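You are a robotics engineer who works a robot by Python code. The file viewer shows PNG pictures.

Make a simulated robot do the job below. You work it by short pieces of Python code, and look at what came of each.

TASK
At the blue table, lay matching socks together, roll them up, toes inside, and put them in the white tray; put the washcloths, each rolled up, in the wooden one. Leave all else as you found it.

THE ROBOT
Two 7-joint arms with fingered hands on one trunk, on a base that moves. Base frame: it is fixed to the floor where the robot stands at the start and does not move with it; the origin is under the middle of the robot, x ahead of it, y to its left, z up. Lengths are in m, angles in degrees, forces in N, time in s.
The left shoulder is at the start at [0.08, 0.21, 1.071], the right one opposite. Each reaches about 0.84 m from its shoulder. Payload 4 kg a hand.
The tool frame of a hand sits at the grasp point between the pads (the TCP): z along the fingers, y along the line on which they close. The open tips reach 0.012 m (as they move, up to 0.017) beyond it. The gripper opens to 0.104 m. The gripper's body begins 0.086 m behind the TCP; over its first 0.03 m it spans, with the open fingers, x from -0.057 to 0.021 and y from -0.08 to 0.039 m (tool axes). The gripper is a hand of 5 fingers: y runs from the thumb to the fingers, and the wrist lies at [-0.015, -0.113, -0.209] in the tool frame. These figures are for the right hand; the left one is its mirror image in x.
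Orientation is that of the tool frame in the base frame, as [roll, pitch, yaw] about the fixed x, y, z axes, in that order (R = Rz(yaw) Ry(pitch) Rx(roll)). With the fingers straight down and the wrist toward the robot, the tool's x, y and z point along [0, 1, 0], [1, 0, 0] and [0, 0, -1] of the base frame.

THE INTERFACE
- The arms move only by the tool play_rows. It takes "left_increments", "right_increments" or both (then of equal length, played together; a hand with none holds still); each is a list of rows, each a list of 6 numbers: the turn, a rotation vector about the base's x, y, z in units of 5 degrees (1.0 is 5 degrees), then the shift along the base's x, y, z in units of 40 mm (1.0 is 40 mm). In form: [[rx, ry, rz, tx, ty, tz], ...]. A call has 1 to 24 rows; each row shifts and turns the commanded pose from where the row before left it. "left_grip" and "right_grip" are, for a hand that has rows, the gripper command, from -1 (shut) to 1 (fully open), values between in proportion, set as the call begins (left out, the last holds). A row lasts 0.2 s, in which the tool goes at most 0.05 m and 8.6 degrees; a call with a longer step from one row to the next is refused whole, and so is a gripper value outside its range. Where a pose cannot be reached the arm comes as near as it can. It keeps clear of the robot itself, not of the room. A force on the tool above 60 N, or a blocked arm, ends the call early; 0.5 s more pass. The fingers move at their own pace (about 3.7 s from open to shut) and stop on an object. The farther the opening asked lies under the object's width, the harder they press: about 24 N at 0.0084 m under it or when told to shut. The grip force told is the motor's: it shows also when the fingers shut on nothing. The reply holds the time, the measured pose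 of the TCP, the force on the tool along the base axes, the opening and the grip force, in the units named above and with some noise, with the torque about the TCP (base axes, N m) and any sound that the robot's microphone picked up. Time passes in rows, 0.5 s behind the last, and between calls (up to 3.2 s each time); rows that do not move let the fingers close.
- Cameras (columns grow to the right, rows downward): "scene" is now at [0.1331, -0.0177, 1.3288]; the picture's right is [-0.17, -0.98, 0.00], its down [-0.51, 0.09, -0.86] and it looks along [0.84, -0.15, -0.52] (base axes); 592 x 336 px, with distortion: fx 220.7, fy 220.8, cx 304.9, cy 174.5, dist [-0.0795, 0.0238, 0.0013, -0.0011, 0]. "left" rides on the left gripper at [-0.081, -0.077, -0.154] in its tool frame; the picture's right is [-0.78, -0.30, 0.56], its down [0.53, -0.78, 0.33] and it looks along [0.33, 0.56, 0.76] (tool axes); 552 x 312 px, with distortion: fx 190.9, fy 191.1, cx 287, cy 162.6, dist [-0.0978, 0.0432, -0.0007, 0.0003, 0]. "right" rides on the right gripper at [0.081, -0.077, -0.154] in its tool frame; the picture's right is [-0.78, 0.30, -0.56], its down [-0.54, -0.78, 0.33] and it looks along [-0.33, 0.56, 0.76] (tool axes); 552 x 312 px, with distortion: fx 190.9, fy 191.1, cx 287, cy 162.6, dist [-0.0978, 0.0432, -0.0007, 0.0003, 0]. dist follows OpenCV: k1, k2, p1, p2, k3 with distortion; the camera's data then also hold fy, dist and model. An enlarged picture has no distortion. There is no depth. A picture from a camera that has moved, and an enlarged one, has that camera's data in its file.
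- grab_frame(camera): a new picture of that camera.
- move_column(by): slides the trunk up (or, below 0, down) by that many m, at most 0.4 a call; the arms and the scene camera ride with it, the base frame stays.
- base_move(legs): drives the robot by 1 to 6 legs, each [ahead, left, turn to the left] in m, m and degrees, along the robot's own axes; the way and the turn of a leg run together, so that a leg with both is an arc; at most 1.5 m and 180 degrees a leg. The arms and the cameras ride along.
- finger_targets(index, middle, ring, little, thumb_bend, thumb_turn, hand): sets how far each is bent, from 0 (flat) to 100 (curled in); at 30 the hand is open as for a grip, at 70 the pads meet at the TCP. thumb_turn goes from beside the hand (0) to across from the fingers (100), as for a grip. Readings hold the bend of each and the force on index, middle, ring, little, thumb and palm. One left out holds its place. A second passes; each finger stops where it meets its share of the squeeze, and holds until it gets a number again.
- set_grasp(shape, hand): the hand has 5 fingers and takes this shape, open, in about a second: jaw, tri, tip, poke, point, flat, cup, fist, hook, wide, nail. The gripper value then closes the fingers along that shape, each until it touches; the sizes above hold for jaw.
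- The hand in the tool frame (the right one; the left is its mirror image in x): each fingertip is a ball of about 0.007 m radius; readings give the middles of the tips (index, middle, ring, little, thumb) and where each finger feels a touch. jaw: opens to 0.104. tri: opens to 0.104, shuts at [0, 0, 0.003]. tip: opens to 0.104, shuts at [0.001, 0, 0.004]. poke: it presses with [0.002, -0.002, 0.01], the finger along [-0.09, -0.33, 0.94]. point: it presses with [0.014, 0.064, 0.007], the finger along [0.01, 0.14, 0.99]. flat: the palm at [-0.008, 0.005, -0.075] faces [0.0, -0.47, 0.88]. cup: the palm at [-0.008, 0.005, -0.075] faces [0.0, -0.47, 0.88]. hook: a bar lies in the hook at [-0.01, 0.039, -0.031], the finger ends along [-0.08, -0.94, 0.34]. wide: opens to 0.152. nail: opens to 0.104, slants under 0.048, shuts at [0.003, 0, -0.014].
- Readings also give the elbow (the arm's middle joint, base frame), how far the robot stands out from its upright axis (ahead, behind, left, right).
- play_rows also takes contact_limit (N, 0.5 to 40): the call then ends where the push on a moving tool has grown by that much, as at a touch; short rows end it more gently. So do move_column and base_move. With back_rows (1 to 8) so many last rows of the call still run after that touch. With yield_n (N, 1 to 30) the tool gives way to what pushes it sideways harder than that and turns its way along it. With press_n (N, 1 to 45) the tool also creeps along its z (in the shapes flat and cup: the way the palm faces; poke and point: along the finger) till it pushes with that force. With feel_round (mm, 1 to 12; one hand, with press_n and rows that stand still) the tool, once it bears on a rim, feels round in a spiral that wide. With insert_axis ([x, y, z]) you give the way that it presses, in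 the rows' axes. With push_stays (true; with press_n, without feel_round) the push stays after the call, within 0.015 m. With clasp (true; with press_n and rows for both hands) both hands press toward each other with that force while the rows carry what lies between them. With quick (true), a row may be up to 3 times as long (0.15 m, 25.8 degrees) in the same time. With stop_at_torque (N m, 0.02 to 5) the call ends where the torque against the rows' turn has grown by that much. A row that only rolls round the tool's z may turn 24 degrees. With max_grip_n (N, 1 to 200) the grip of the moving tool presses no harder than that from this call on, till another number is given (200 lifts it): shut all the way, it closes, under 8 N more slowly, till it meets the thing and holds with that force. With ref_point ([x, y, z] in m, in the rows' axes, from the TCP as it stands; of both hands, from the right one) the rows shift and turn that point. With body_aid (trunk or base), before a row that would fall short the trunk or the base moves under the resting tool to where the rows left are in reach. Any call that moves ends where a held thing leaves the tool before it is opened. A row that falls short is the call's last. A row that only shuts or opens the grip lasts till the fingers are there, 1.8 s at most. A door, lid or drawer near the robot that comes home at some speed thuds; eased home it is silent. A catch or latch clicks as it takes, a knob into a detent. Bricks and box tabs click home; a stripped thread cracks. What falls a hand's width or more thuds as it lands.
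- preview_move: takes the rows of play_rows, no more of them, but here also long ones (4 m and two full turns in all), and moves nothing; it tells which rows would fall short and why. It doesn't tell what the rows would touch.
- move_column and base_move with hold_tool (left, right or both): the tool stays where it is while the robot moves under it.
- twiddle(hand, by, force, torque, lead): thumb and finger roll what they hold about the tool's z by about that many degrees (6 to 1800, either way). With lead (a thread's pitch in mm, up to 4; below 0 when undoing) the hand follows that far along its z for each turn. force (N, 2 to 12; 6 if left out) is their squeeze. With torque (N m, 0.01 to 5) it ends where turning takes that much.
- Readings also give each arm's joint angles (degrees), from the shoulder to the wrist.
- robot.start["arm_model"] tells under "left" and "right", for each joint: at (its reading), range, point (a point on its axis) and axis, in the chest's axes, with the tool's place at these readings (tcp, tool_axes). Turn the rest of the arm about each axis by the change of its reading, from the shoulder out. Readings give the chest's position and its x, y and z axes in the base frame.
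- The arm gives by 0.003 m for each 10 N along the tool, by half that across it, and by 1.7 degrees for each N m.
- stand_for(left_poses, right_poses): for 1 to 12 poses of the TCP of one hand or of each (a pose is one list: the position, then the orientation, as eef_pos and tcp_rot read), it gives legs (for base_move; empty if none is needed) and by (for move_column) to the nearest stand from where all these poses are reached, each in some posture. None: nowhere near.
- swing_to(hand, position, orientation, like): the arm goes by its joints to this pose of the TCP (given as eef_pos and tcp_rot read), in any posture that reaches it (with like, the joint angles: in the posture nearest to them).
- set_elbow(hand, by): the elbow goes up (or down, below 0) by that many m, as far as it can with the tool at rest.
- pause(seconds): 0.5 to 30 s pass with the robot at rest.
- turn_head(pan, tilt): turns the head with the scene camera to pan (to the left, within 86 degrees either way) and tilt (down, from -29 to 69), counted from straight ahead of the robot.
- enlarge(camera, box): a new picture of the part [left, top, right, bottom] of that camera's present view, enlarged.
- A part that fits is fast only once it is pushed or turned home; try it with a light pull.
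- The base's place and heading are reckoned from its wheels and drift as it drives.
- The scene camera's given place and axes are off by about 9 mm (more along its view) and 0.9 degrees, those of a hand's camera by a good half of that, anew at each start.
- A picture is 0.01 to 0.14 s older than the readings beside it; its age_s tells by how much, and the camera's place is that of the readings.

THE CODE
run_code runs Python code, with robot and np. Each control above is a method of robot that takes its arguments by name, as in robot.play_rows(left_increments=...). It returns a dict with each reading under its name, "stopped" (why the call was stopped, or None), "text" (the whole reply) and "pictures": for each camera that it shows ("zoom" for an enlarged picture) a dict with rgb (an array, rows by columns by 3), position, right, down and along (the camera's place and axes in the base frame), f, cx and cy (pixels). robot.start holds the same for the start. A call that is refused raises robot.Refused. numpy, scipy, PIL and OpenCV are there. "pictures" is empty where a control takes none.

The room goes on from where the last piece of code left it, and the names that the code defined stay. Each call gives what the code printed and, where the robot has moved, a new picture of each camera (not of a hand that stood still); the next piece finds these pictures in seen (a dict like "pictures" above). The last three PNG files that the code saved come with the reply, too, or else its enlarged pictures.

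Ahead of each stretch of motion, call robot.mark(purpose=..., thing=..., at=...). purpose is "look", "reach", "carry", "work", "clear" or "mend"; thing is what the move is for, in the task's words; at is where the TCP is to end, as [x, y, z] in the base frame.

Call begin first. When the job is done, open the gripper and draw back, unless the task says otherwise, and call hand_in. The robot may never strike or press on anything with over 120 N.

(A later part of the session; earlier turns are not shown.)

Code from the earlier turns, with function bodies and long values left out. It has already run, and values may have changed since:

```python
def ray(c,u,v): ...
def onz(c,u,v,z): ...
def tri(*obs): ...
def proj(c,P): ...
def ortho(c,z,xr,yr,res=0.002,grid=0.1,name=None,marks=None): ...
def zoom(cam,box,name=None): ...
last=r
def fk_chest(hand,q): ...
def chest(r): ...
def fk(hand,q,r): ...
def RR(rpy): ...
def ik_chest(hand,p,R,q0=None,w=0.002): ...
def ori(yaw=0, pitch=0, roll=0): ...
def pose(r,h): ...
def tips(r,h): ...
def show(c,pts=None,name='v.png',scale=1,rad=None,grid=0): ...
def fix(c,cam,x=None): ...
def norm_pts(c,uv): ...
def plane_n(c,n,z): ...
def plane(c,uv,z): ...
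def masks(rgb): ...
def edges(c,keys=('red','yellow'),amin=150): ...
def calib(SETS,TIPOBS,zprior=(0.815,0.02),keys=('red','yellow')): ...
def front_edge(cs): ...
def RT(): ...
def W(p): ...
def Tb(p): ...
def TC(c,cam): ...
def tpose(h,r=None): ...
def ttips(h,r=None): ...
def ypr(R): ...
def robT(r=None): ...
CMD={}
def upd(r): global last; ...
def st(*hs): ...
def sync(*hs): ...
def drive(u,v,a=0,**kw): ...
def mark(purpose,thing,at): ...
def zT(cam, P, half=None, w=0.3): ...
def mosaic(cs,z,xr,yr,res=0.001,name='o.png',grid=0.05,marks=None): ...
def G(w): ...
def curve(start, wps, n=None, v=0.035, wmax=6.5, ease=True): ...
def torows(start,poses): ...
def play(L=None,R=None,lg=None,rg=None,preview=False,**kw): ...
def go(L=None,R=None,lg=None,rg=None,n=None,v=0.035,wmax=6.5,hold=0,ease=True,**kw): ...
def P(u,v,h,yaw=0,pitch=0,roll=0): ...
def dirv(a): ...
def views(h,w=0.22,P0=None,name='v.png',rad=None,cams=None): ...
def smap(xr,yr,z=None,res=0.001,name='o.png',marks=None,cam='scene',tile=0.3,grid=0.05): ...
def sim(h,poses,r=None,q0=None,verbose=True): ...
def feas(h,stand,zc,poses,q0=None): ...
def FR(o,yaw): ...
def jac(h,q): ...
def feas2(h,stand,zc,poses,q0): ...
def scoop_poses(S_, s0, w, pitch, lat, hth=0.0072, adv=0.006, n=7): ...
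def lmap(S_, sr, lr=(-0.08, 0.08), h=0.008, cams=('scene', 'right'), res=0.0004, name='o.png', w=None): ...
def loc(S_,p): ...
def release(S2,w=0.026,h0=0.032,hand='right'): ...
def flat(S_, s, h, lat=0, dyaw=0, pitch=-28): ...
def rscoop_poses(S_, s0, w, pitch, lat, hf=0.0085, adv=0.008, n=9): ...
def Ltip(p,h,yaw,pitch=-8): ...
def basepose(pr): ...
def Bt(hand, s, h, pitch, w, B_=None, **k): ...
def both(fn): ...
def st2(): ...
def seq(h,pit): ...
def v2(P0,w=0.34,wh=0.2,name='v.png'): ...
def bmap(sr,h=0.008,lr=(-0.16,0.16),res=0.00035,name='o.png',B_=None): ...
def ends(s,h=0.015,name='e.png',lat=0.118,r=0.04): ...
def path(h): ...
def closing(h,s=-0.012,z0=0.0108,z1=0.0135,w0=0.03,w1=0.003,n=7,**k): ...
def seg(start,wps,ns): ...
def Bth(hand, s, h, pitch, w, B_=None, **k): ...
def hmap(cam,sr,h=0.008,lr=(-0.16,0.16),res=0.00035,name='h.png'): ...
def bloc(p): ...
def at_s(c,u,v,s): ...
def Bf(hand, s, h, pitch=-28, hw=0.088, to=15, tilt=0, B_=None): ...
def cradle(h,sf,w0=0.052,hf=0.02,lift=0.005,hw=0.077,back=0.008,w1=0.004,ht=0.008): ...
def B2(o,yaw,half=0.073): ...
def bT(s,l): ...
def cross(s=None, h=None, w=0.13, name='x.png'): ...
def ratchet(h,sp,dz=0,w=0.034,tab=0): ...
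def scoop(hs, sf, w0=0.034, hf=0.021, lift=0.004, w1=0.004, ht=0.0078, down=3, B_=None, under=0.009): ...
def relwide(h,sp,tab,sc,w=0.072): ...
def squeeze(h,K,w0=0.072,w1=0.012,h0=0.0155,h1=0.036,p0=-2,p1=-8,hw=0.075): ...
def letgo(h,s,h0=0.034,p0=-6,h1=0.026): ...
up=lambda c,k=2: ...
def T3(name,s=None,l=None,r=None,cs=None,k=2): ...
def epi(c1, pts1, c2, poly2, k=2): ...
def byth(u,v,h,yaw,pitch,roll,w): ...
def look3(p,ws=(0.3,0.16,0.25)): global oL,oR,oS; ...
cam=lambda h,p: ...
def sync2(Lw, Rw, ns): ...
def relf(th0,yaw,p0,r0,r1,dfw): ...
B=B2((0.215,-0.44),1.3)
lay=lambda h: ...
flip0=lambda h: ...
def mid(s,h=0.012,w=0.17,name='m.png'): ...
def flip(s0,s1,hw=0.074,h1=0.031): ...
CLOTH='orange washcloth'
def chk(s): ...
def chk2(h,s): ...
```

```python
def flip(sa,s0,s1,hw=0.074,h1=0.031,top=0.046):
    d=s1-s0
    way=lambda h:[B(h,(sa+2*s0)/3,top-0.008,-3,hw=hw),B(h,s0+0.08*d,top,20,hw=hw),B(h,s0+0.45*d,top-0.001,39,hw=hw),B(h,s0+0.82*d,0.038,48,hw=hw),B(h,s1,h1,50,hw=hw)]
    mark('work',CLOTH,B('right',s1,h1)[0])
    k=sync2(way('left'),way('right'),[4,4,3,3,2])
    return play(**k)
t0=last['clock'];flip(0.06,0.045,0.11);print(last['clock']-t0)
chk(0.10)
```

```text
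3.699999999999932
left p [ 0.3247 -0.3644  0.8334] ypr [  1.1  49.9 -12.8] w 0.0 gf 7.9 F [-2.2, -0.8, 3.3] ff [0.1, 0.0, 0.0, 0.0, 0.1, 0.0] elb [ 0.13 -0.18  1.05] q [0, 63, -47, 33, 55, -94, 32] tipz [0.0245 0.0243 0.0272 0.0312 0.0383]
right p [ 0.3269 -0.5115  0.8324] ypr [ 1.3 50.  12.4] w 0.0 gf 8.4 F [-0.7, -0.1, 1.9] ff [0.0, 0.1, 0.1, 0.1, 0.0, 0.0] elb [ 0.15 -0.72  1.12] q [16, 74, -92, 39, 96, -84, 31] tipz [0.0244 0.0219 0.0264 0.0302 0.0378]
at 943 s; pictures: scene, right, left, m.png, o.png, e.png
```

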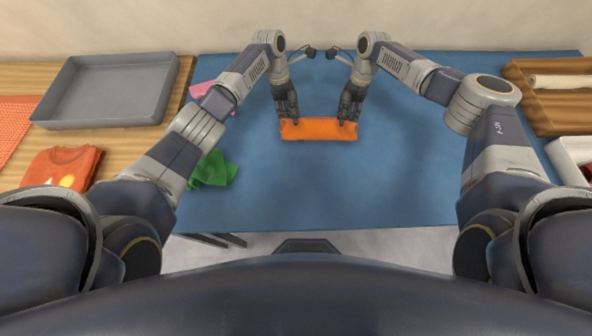

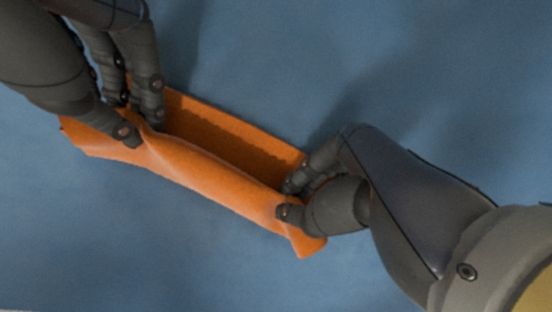

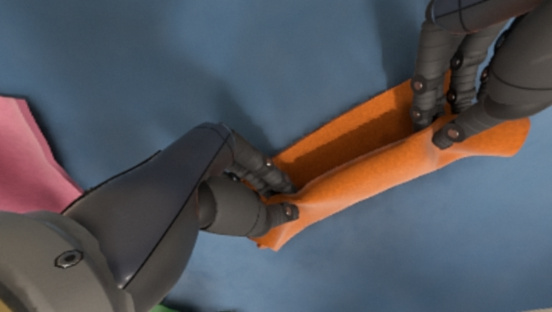

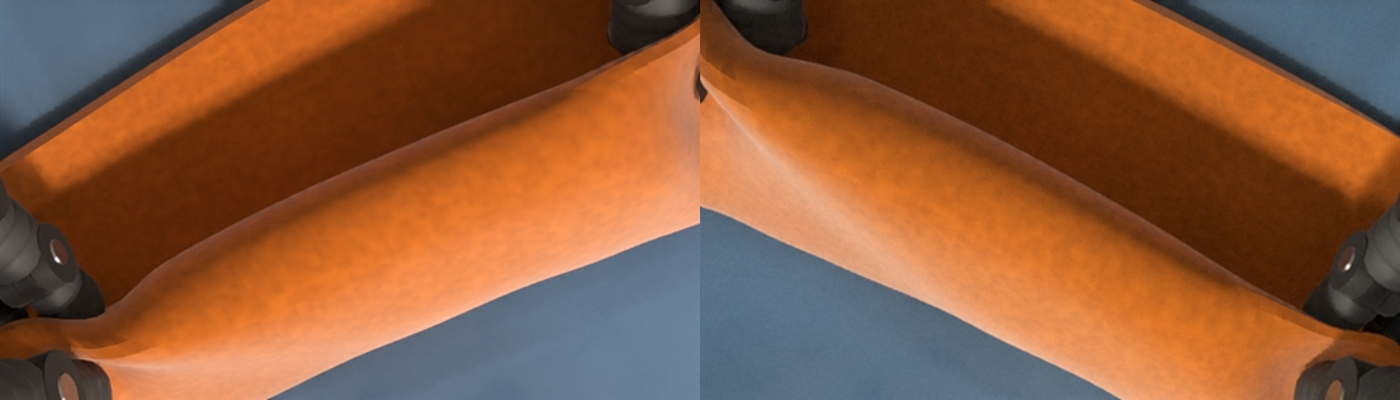

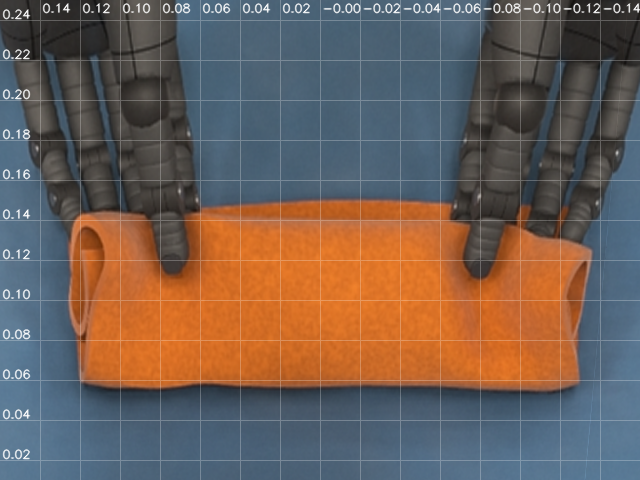

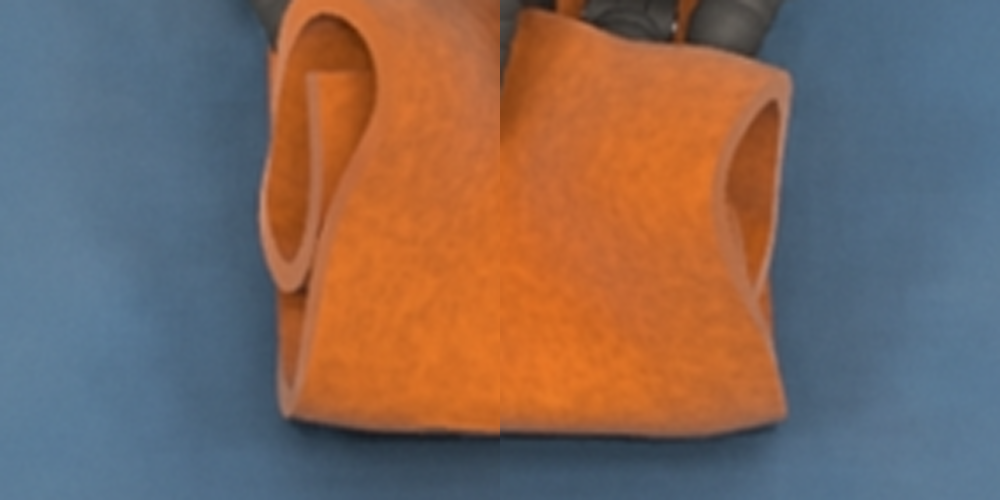

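```python
mark('work',CLOTH,B('left',0.065,0.04)[0])
go(L=[B('left',0.098,0.029,51,hw=0.074)],R=[B('right',0.098,0.029,51,hw=0.074)],n=3)
st2();ends(0.075,0.015,lat=0.125,name='e0.png')
ratchet('left',0.099,dz=0.004,tab=0.018,w=0.04)
chk2('left',0.075)
```

```text
left p [ 0.3123 -0.3649  0.8312] ypr [  1.3  51.1 -12.6] w 0.0 gf 8.7 F [0.9, 0.6, -0.3] ff [0.0, 0.0, 0.0, 0.0, 0.0, 0.1] elb [ 0.12 -0.18  1.04] q [1, 61, -47, 36, 54, -96, 33] tipz [0.0223 0.0221 0.0251 0.0291 0.0364]
right p [ 0.3144 -0.5119  0.8304] ypr [ 1.4 51.  12.3] w 0.0 gf 8.1 F [-1.7, 0.5, 2.2] ff [0.0, 0.0, 0.0, 0.0, 0.1, 0.0] elb [ 0.15 -0.72  1.11] q [18, 74, -93, 43, 95, -84, 33] tipz [0.0223 0.02   0.0245 0.0282 0.036 ]
left p [ 0.2723 -0.3671  0.8461] ypr [-8.8 -8.9 -5.3] w 0.04 gf 0.0 F [0.5, -1.5, 0.1] ff [0.0, 0.0, 0.0, 0.0, 0.1, 0.0] elb [-0.06 -0.11  0.92] q [40, 23, -79, 105, 2, -68, 37] tipz [0.045  0.0429 0.0458 0.0576 0.0359]
right p [ 0.3147 -0.5117  0.8301] ypr [ 1.4 51.1 12.3] w 0.0 gf 8.1 F [-1.3, 0.7, 2.4] ff [0.1, 0.1, 0.0, 0.0, 0.1, 0.0] elb [ 0.15 -0.72  1.11] q [18, 74, -93, 42, 96, -84, 32] tipz [0.022  0.0197 0.0242 0.0279 0.0357]
at 946 s; pictures: scene, right, left, o.png, h.png, x.png
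```

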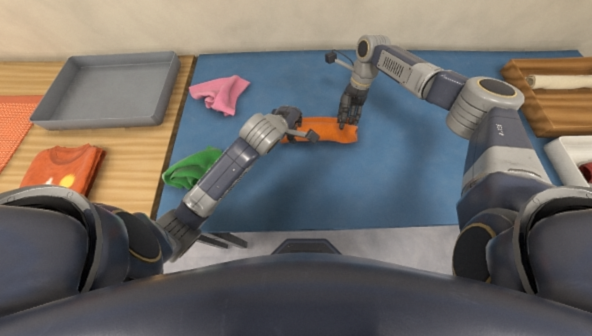

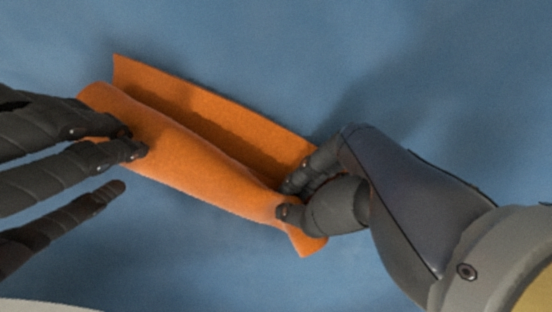

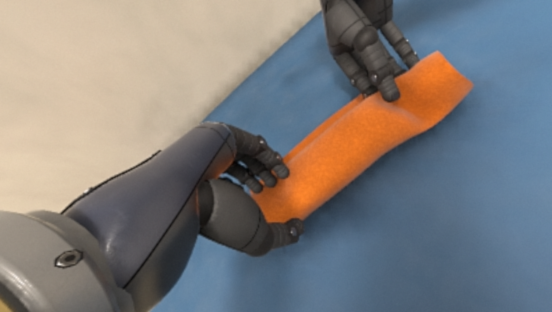

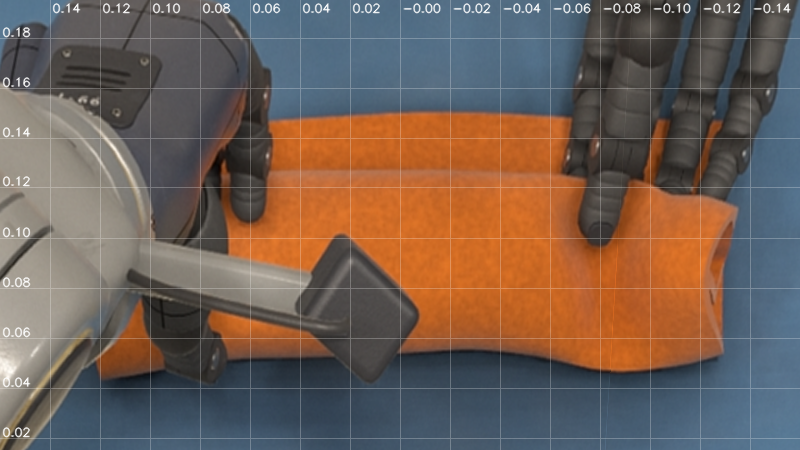

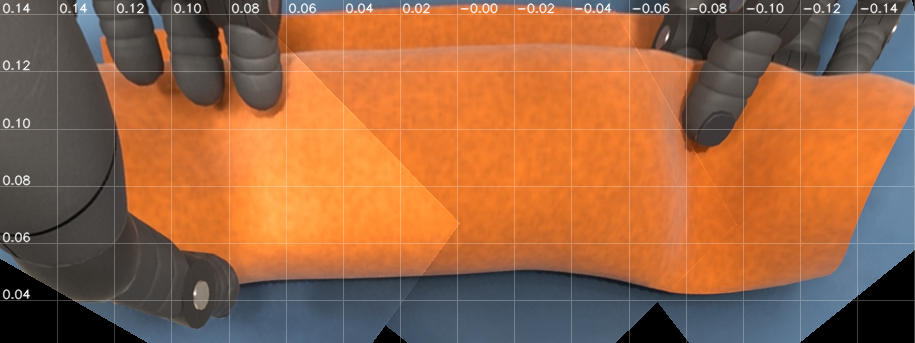

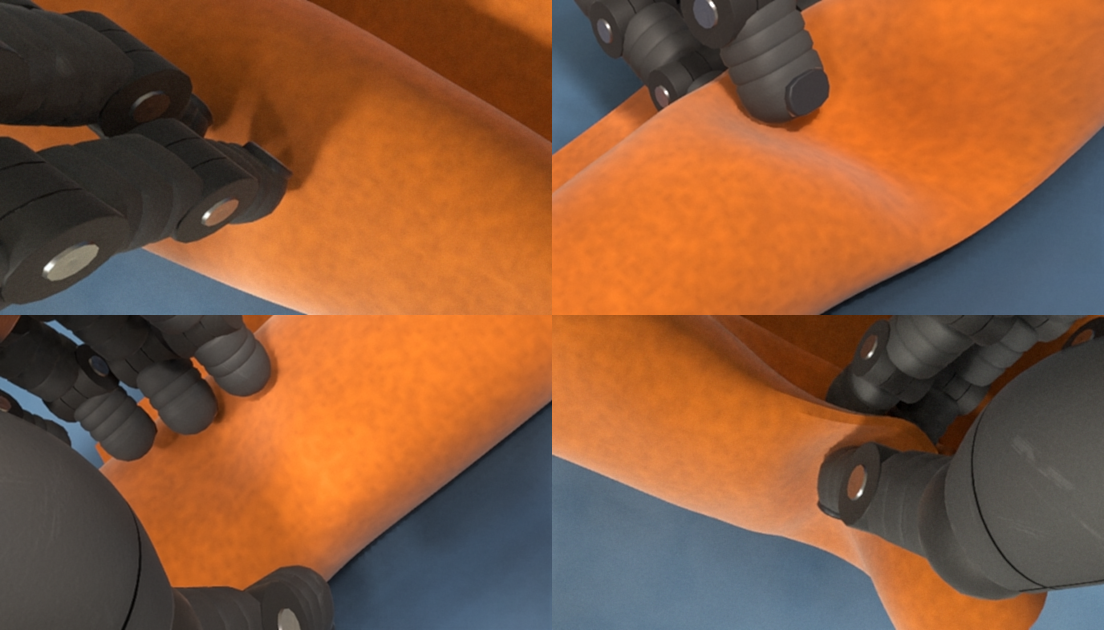

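```python
scoop(['left'],{'left':0.088},w0=0.04,hf=0.021,lift=0.002,under=0.007,ht=0.0076)
st2();cross(0.07,0.018,w=0.14,name='x0.png')
```

```text
left p [ 0.2893 -0.3668  0.8265] ypr [ -9.5 -21.3  -3.1] w 0.0 gf 4.5 F [-0.6, -1.8, -0.4] ff [0.0, 0.0, 0.1, 0.1, 0.0, 0.1] elb [-0.13 -0.14  0.9 ] q [60, 10, -94, 102, -15, -47, 33] tipz [0.0227 0.022  0.0236 0.0335 0.0154]
right p [ 0.3142 -0.5117  0.8305] ypr [ 1.4 50.9 12.3] w 0.0 gf 8.0 F [-0.6, 0.2, 2.2] ff [0.0, 0.0, 0.1, 0.0, 0.1, 0.0] elb [ 0.15 -0.72  1.11] q [18, 74, -93, 42, 96, -84, 32] tipz [0.0224 0.0201 0.0246 0.0283 0.0361]
at 949 s; pictures: scene, left, x0.png
```

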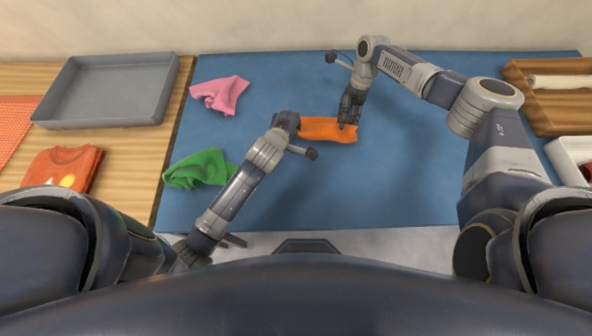

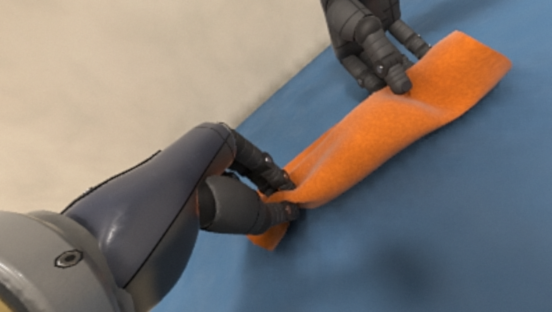

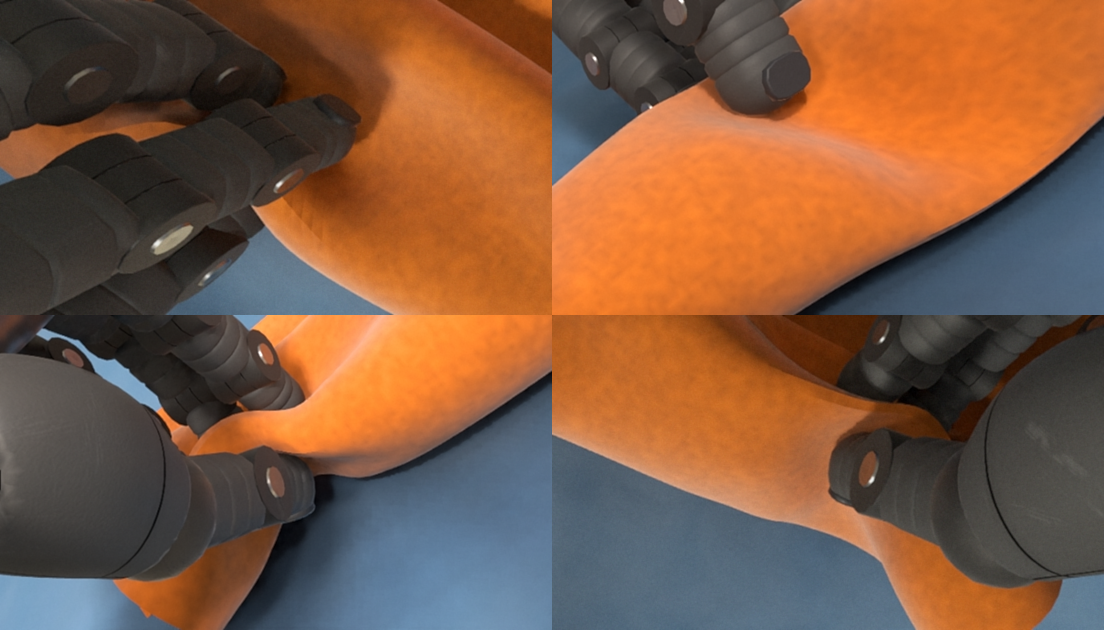

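```python
mark('work',CLOTH,B('right',0.065,0.04)[0])
ratchet('right',0.099,dz=0.004,tab=0.018,w=0.04)
chk2('right',0.075)
```

```text
left p [ 0.2889 -0.3669  0.8261] ypr [ -9.6 -21.3  -3. ] w 0.0 gf 8.1 F [0.2, -1.1, 0.2] ff [0.0, 0.1, 0.0, 0.0, 0.0, 0.0] elb [-0.13 -0.14  0.9 ] q [60, 11, -93, 102, -15, -47, 33] tipz [0.0223 0.0222 0.0223 0.0332 0.0148]
right p [ 0.2735 -0.5115  0.845 ] ypr [11.4 -8.9  5.7] w 0.0398 gf 0.0 F [-1.2, 0.3, 1.1] ff [0.0, 0.0, 0.0, 0.0, 0.0, 0.0] elb [ 0.04 -0.85  1.09] q [53, 67, -114, 110, 16, -52, 77] tipz [0.0427 0.0422 0.0447 0.0551 0.0363]
at 952 s; pictures: scene, right, o.png, h.png, x.png
```

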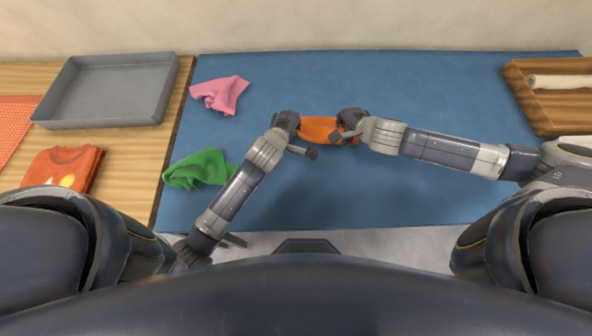

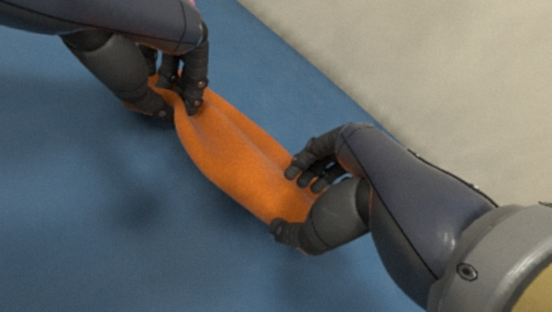

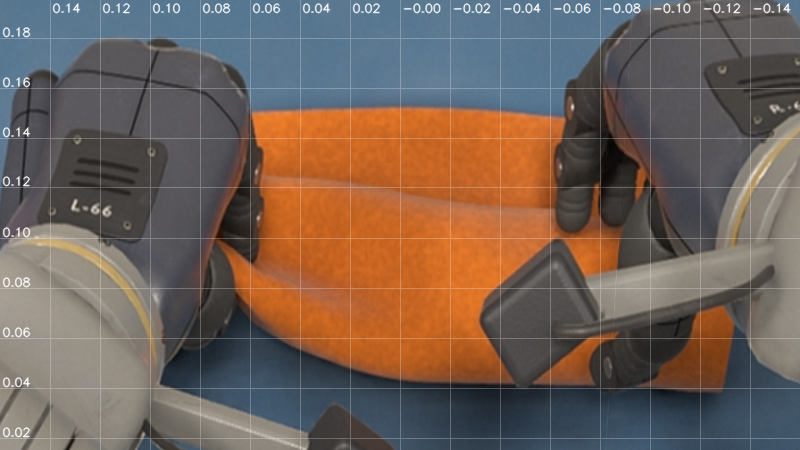

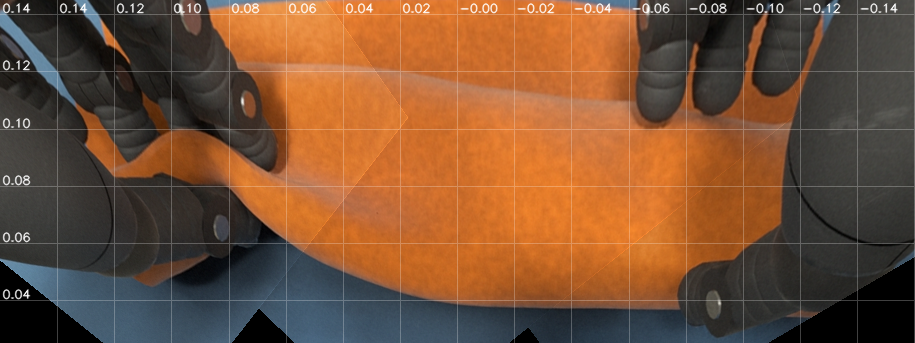

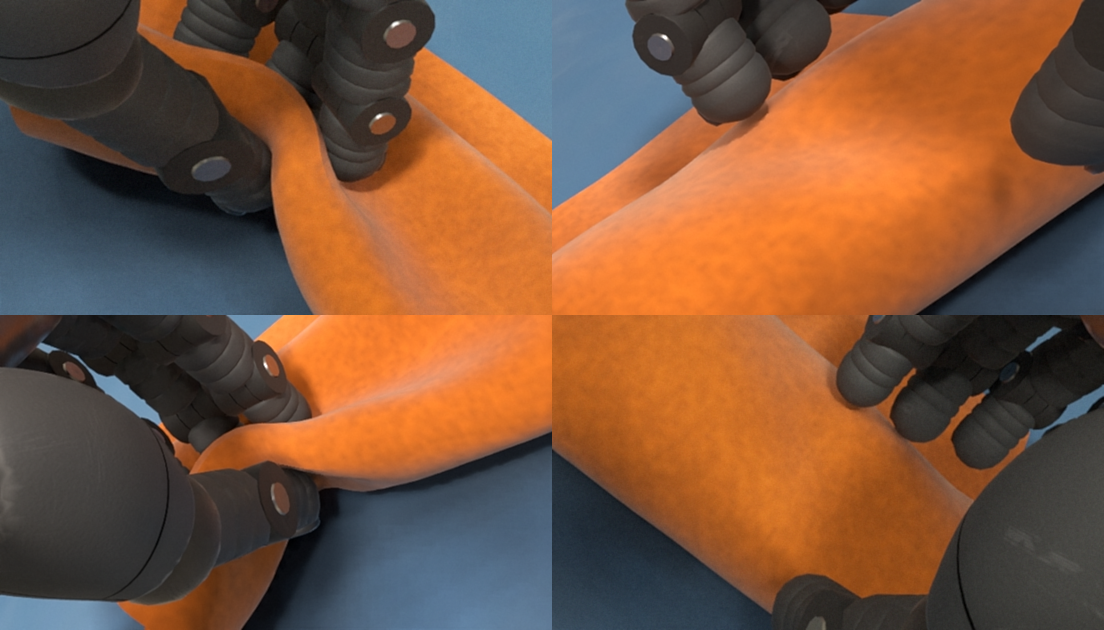

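```python
scoop(['right'],{'right':0.080},w0=0.04,hf=0.021,lift=0.002,under=0.007,ht=0.0083)
st2();cross(0.07,0.018,w=0.14,name='x0.png');bmap((0.0,0.18),0.008,(-0.16,0.16),res=0.0004)
```

```text
left p [ 0.2889 -0.3665  0.8261] ypr [ -9.5 -21.3  -3. ] w 0.0 gf 8.5 F [0.6, -1.4, 0.1] ff [0.0, 0.1, 0.0, 0.1, 0.0, 0.0] elb [-0.13 -0.14  0.9 ] q [60, 11, -94, 102, -15, -47, 33] tipz [0.0223 0.0222 0.0223 0.0332 0.0148]
right p [ 0.2826 -0.5118  0.8253] ypr [ 12.2 -21.4   3.2] w 0.0 gf 7.1 F [-2.4, 0.8, 1.3] ff [0.1, 0.1, 0.0, 0.0, 0.0, 0.1] elb [-0.01 -0.85  1.03] q [60, 55, -121, 107, -14, -48, 83] tipz [0.0216 0.0201 0.0222 0.0325 0.0137]
at 955 s; pictures: scene, right, x0.png, o.png
```

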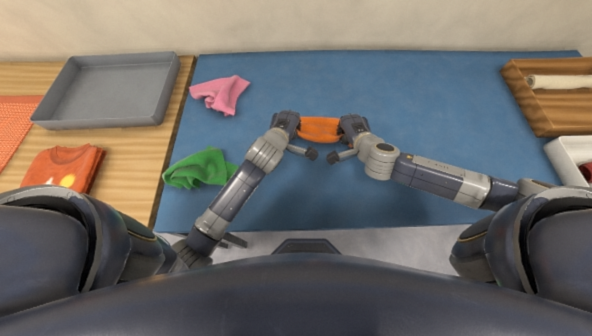

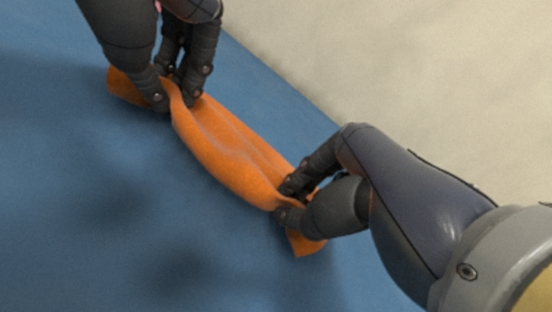

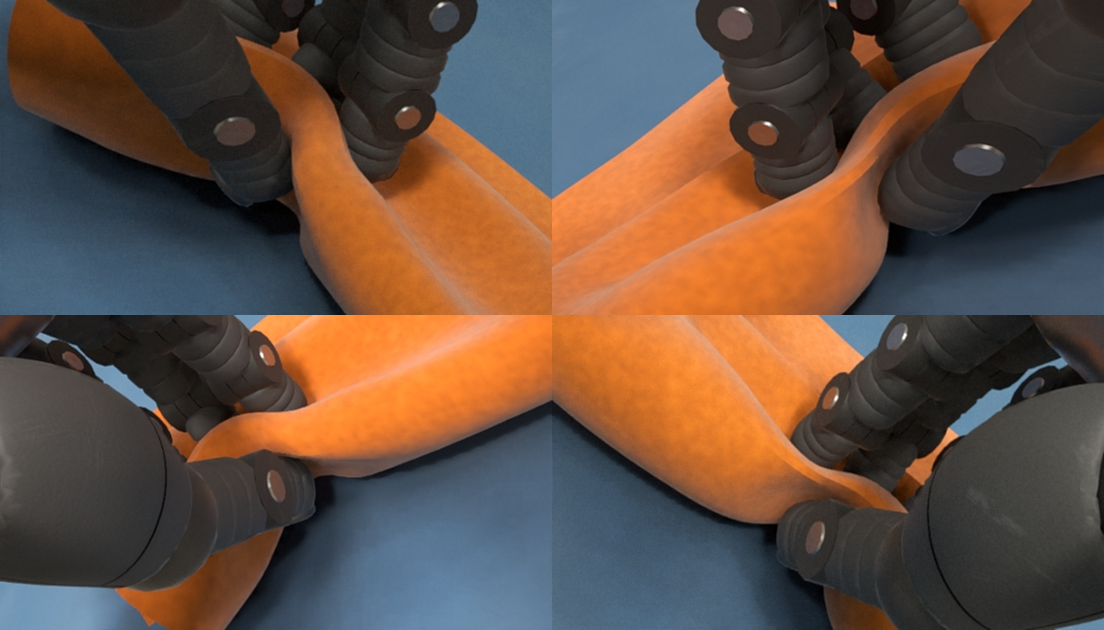

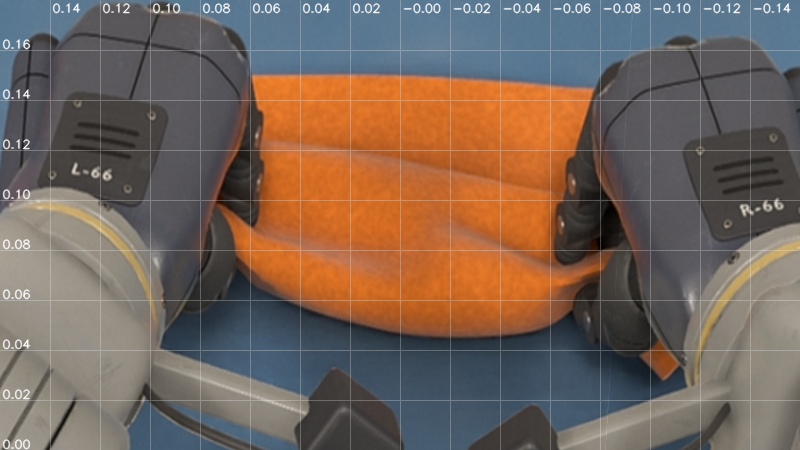

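```python
flip(0.07,0.055,0.112,top=0.054,h1=0.033)
chk(0.10)
```

```text
left p [ 0.3274 -0.3647  0.8353] ypr [  1.4  50.1 -12.4] w 0.0 gf 8.2 F [-2.3, -0.9, 1.6] ff [0.0, 0.1, 0.0, 0.1, 0.0, 0.1] elb [ 0.13 -0.19  1.05] q [-1, 64, -45, 31, 53, -95, 31] tipz [0.0261 0.0248 0.0297 0.0348 0.0393]
right p [ 0.3283 -0.5112  0.8346] ypr [ 1.5 49.8 12.6] w 0.0 gf 7.7 F [-0.5, 0.8, 1.0] ff [0.0, 0.0, 0.0, 0.0, 0.0, 0.0] elb [ 0.15 -0.72  1.13] q [16, 76, -95, 39, 99, -82, 31] tipz [0.0286 0.0243 0.0292 0.0344 0.0428]
at 959 s; pictures: scene, right, left, m.png, o.png, e.png
```

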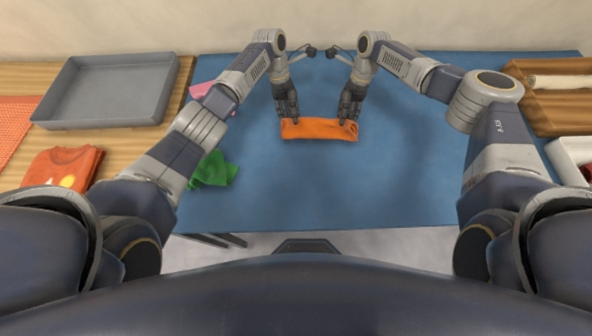

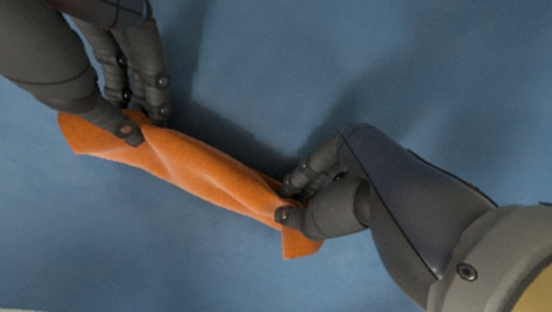

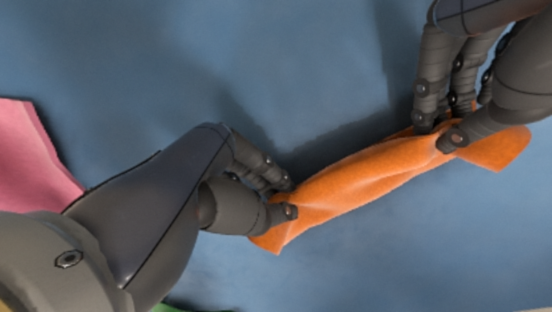

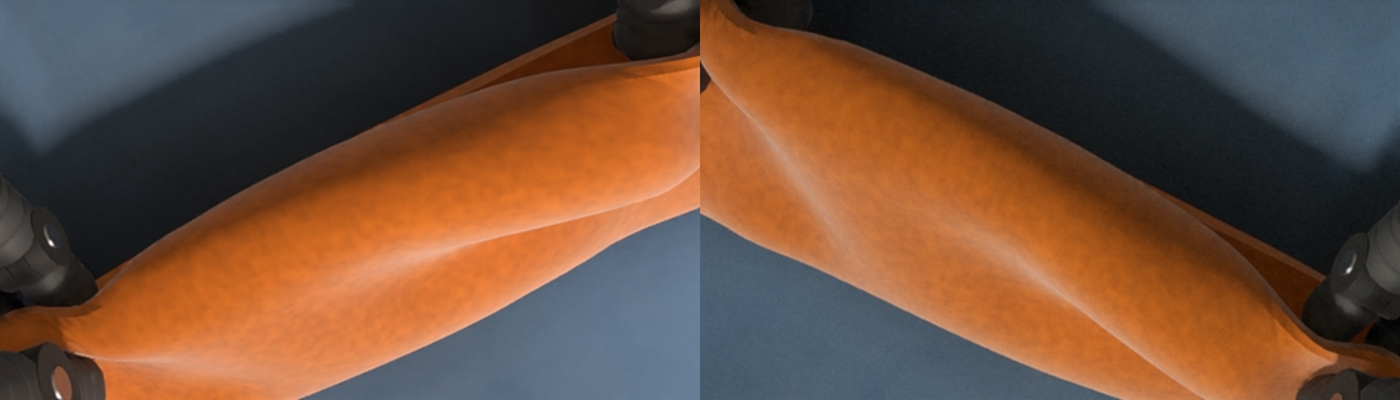

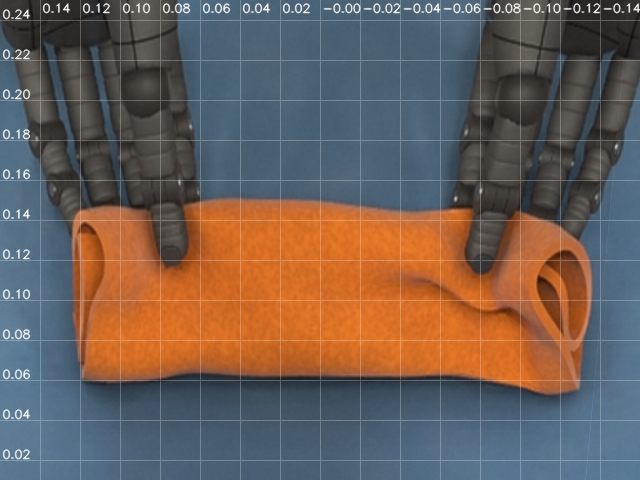

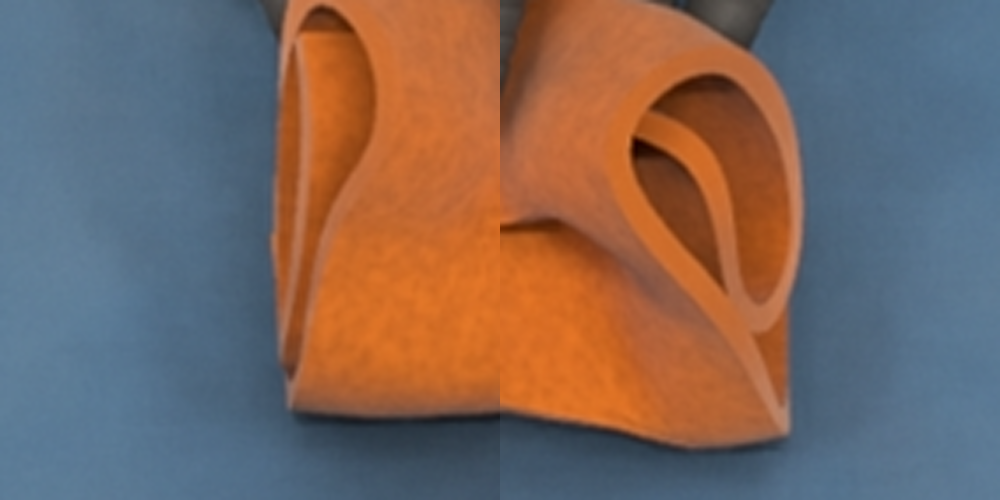

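```python
mark('clear',CLOTH,B('right',0.085,0.05)[0])
k={}
for h,K,sp in (('left','L',0.107),('right','R',0.104)):
    k[K]=curve(CMD[h],[B(h,sp,0.032,50,hw=0.074)],2,ease=False)
play(**k)
play(L=relwide('left',0.107,0.018,0.085,0.08),R=relwide('right',0.104,0.018,0.085,0.08),lg=G(0.08),rg=G(0.08))
st2();bmap((0.02,0.18),0.008,(-0.16,0.16),res=0.0004);ends(0.085,0.015,lat=0.125);cross(0.085,0.018,w=0.17)
```

```text
left p [ 0.2991 -0.3665  0.8495] ypr [-8.5 -4.  -6.3] w 0.0777 gf 0.0 F [0.8, -2.5, 0.2] ff [0.0, 0.0, 0.0, 0.1, 0.0, 0.1] elb [-0.02 -0.11  0.94] q [31, 32, -70, 98, 12, -71, 38] tipz [0.0473 0.0448 0.0476 0.061  0.0401]
right p [ 0.3009 -0.5113  0.8491] ypr [11.6 -3.9  6.4] w 0.0778 gf 0.1 F [0.6, 1.2, 1.0] ff [0.1, 0.1, 0.1, 0.0, 0.0, 0.0] elb [ 0.07 -0.84  1.13] q [46, 75, -111, 103, 31, -48, 74] tipz [0.0463 0.0448 0.0475 0.0595 0.0405]
at 962 s; pictures: scene, right, left, o.png, e.png, x.png
```

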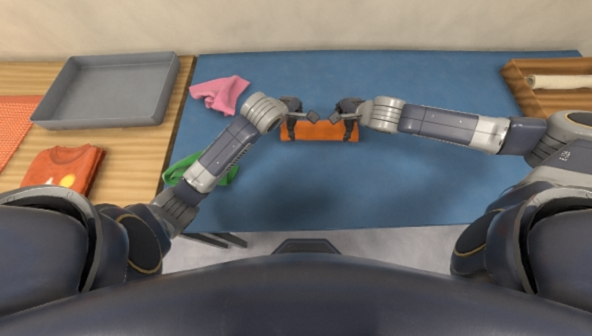

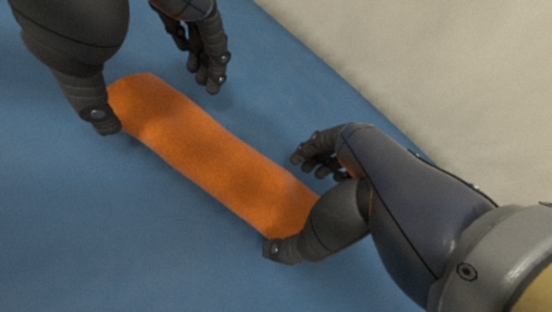

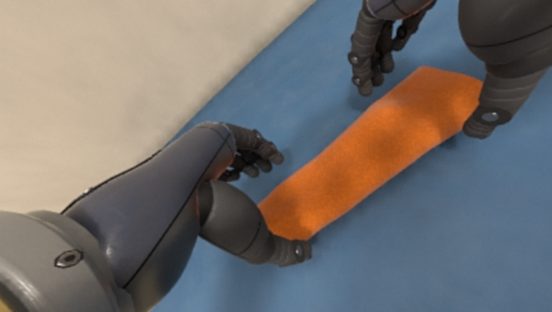

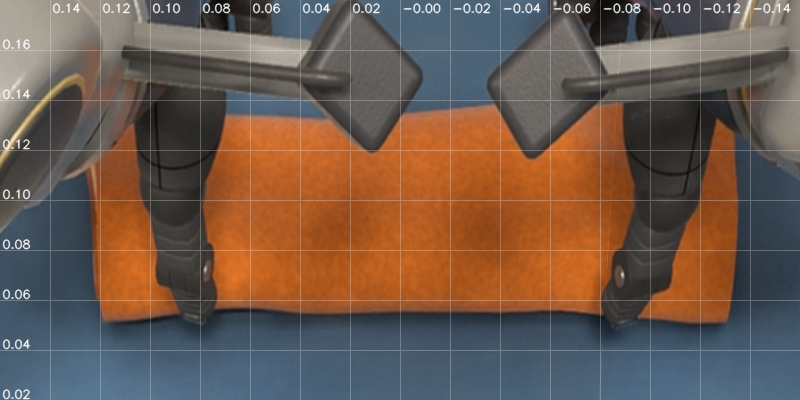

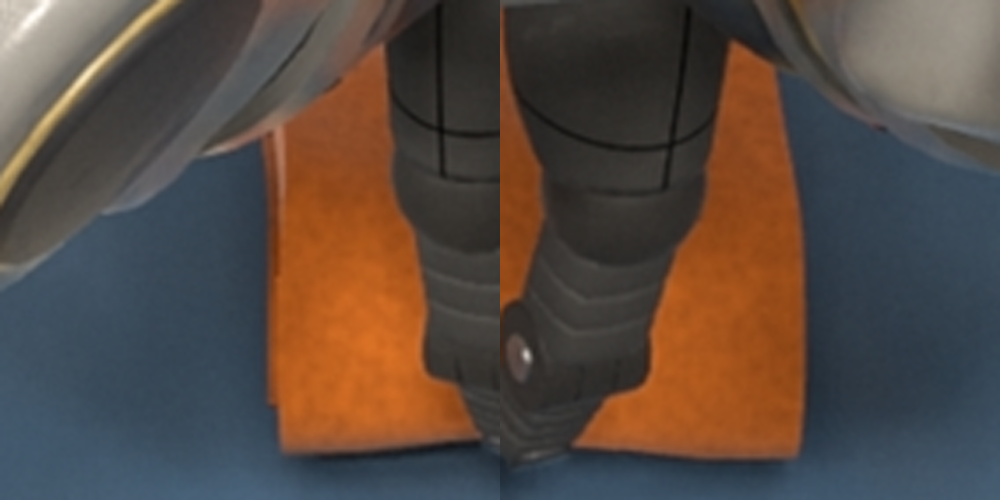

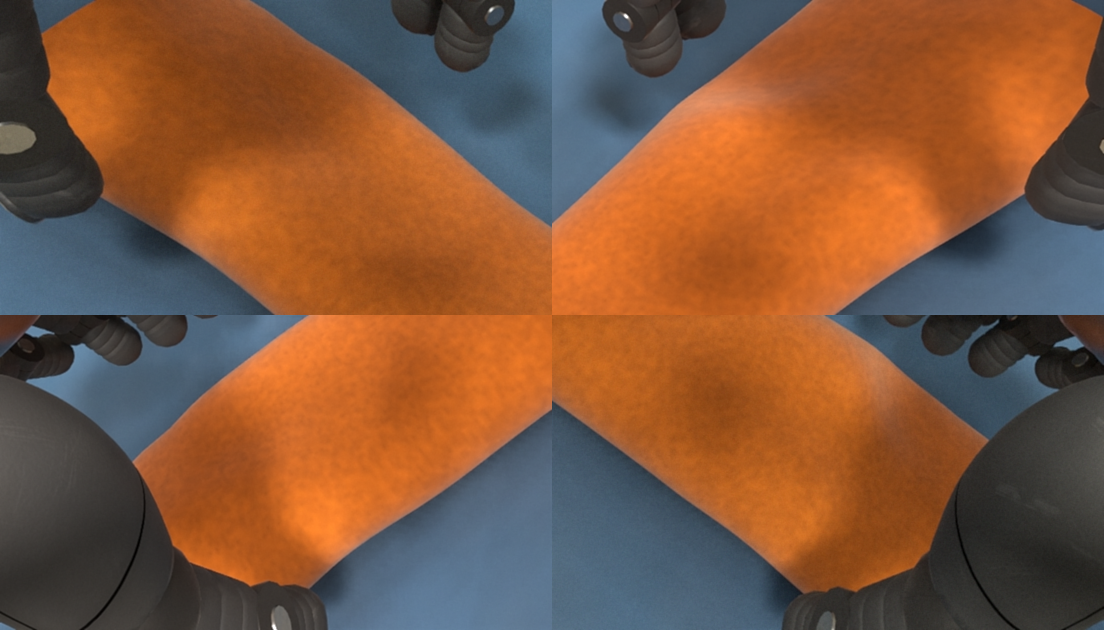

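```python
def outline(cam,s,lat,hue,h=0.015,w=0.2):
    # tangent rays to a roll in the (s,h) plane at a lateral place
    o=B('left',s,h,hw=lat)[0];c=zT(cam,o,w=w);d=B('left',1,0)[0]-B('left',0,0)[0]
    ss=np.arange(-0.07,0.08,0.0003);px=np.array([np.ravel(proj(c,o+x*d))[:2] for x in ss]);H,W_=c['rgb'].shape[:2]
    ok=(px[:,0]>0)&(px[:,0]<W_-1)&(px[:,1]>0)&(px[:,1]<H-1);col=np.zeros((len(ss),3));col[ok]=c['rgb'][px[ok,1].round().astype(int),px[ok,0].round().astype(int)]
    m=hue(col);i0=np.argmin(abs(ss));a=i0;b=i0
    while a>0 and m[a-1]:a-=1
    while b<len(ss)-1 and m[b+1]:b+=1
    cp=bloc(c['position']);return [(cp[0],cp[2],s+ss[a],h,bool(ok[max(a-3,0)])),(cp[0],cp[2],s+ss[b],h,bool(ok[min(b+3,len(ss)-1)]))]
orange=lambda c:(c[:,0]>c[:,2]+25)
for lat in (0.035,-0.035):
    for cam in ('scene','left','right'):
        print(lat,cam,[(round((x-a)/(b-h),2),round(x,4),ok) for a,b,x,h,ok in outline(cam,0.087,lat,orange)])
```

```text
0.035 scene [(np.float64(0.64), np.float64(0.0503), True), (np.float64(0.77), np.float64(0.1277), True)]
0.035 left [(np.float64(0.34), np.float64(0.0512), True), (np.float64(0.74), np.float64(0.1256), True)]
0.035 right [(np.float64(0.36), np.float64(0.0515), True), (np.float64(0.76), np.float64(0.1259), True)]
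-0.035 scene [(np.float64(0.65), np.float64(0.0515), True), (np.float64(0.78), np.float64(0.1325), True)]
-0.035 left [(np.float64(0.34), np.float64(0.0515), True), (np.float64(0.77), np.float64(0.1301), True)]
-0.035 right [(np.float64(0.36), np.float64(0.0521), True), (np.float64(0.78), np.float64(0.1313), True)]
at 962 s; pictures: 2889_zoom.png, 2891_zoom.png, 2893_zoom.png
```

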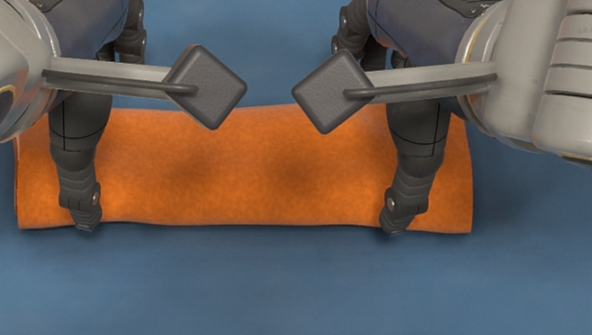

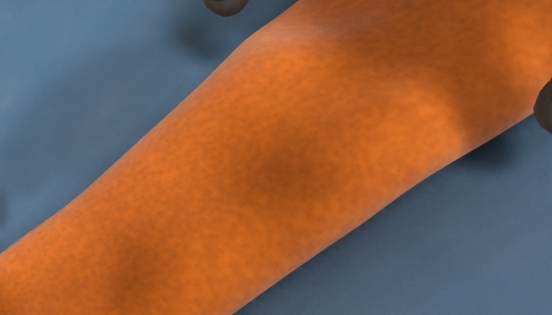

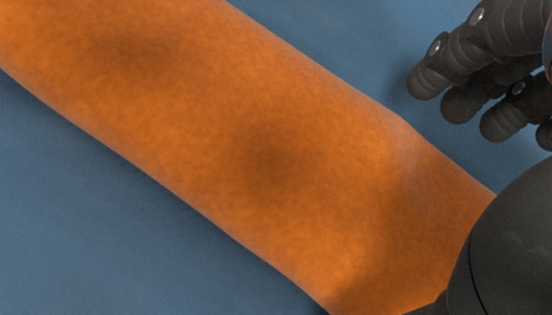

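```python
o=(B('left',0.086,0)[0]+B('right',0.086,0)[0])/2
K=B2((o[0],o[1]-0.003),1.8,half=0.075)
mark('reach','orange washcloth roll',K('right',0,0.0155)[0])
go(**both(lambda h:[K(h,0,0.0155,-2)]),n=4)
mark('carry','orange washcloth roll',K('right',0.02,0.135)[0])
k=both(lambda h:squeeze(h,K,w0=0.078,w1=0.013))
play(**k,lg=G(0.013),rg=G(0.013),max_grip_n=8)
st2();cross(w=0.17);ends(0.086,0.035,lat=0.125,r=0.05)
```

```text
left p [ 0.2996 -0.367   0.8385] ypr [-8.2 -7.6 -5.5] w 0.0085 gf 0.2 F [0.5, -3.9, -1.3] ff [0.1, 0.0, 0.0, 0.0, 0.0, 0.1] elb [-0.04 -0.11  0.93] q [33, 27, -72, 99, 5, -66, 38] tipz [0.0347 0.0329 0.034  0.045  0.0304]
right p [ 0.3033 -0.5162  0.8379] ypr [11.9 -7.6  5.5] w 0.0157 gf 8.3 F [-0.2, 2.6, 0.8] ff [0.1, 0.0, 0.0, 0.1, 0.0, 0.1] elb [ 0.06 -0.85  1.11] q [49, 70, -113, 103, 22, -47, 76] tipz [0.0342 0.0317 0.0336 0.0452 0.0314]
at 968 s; pictures: scene, right, left, x.png, e.png
```

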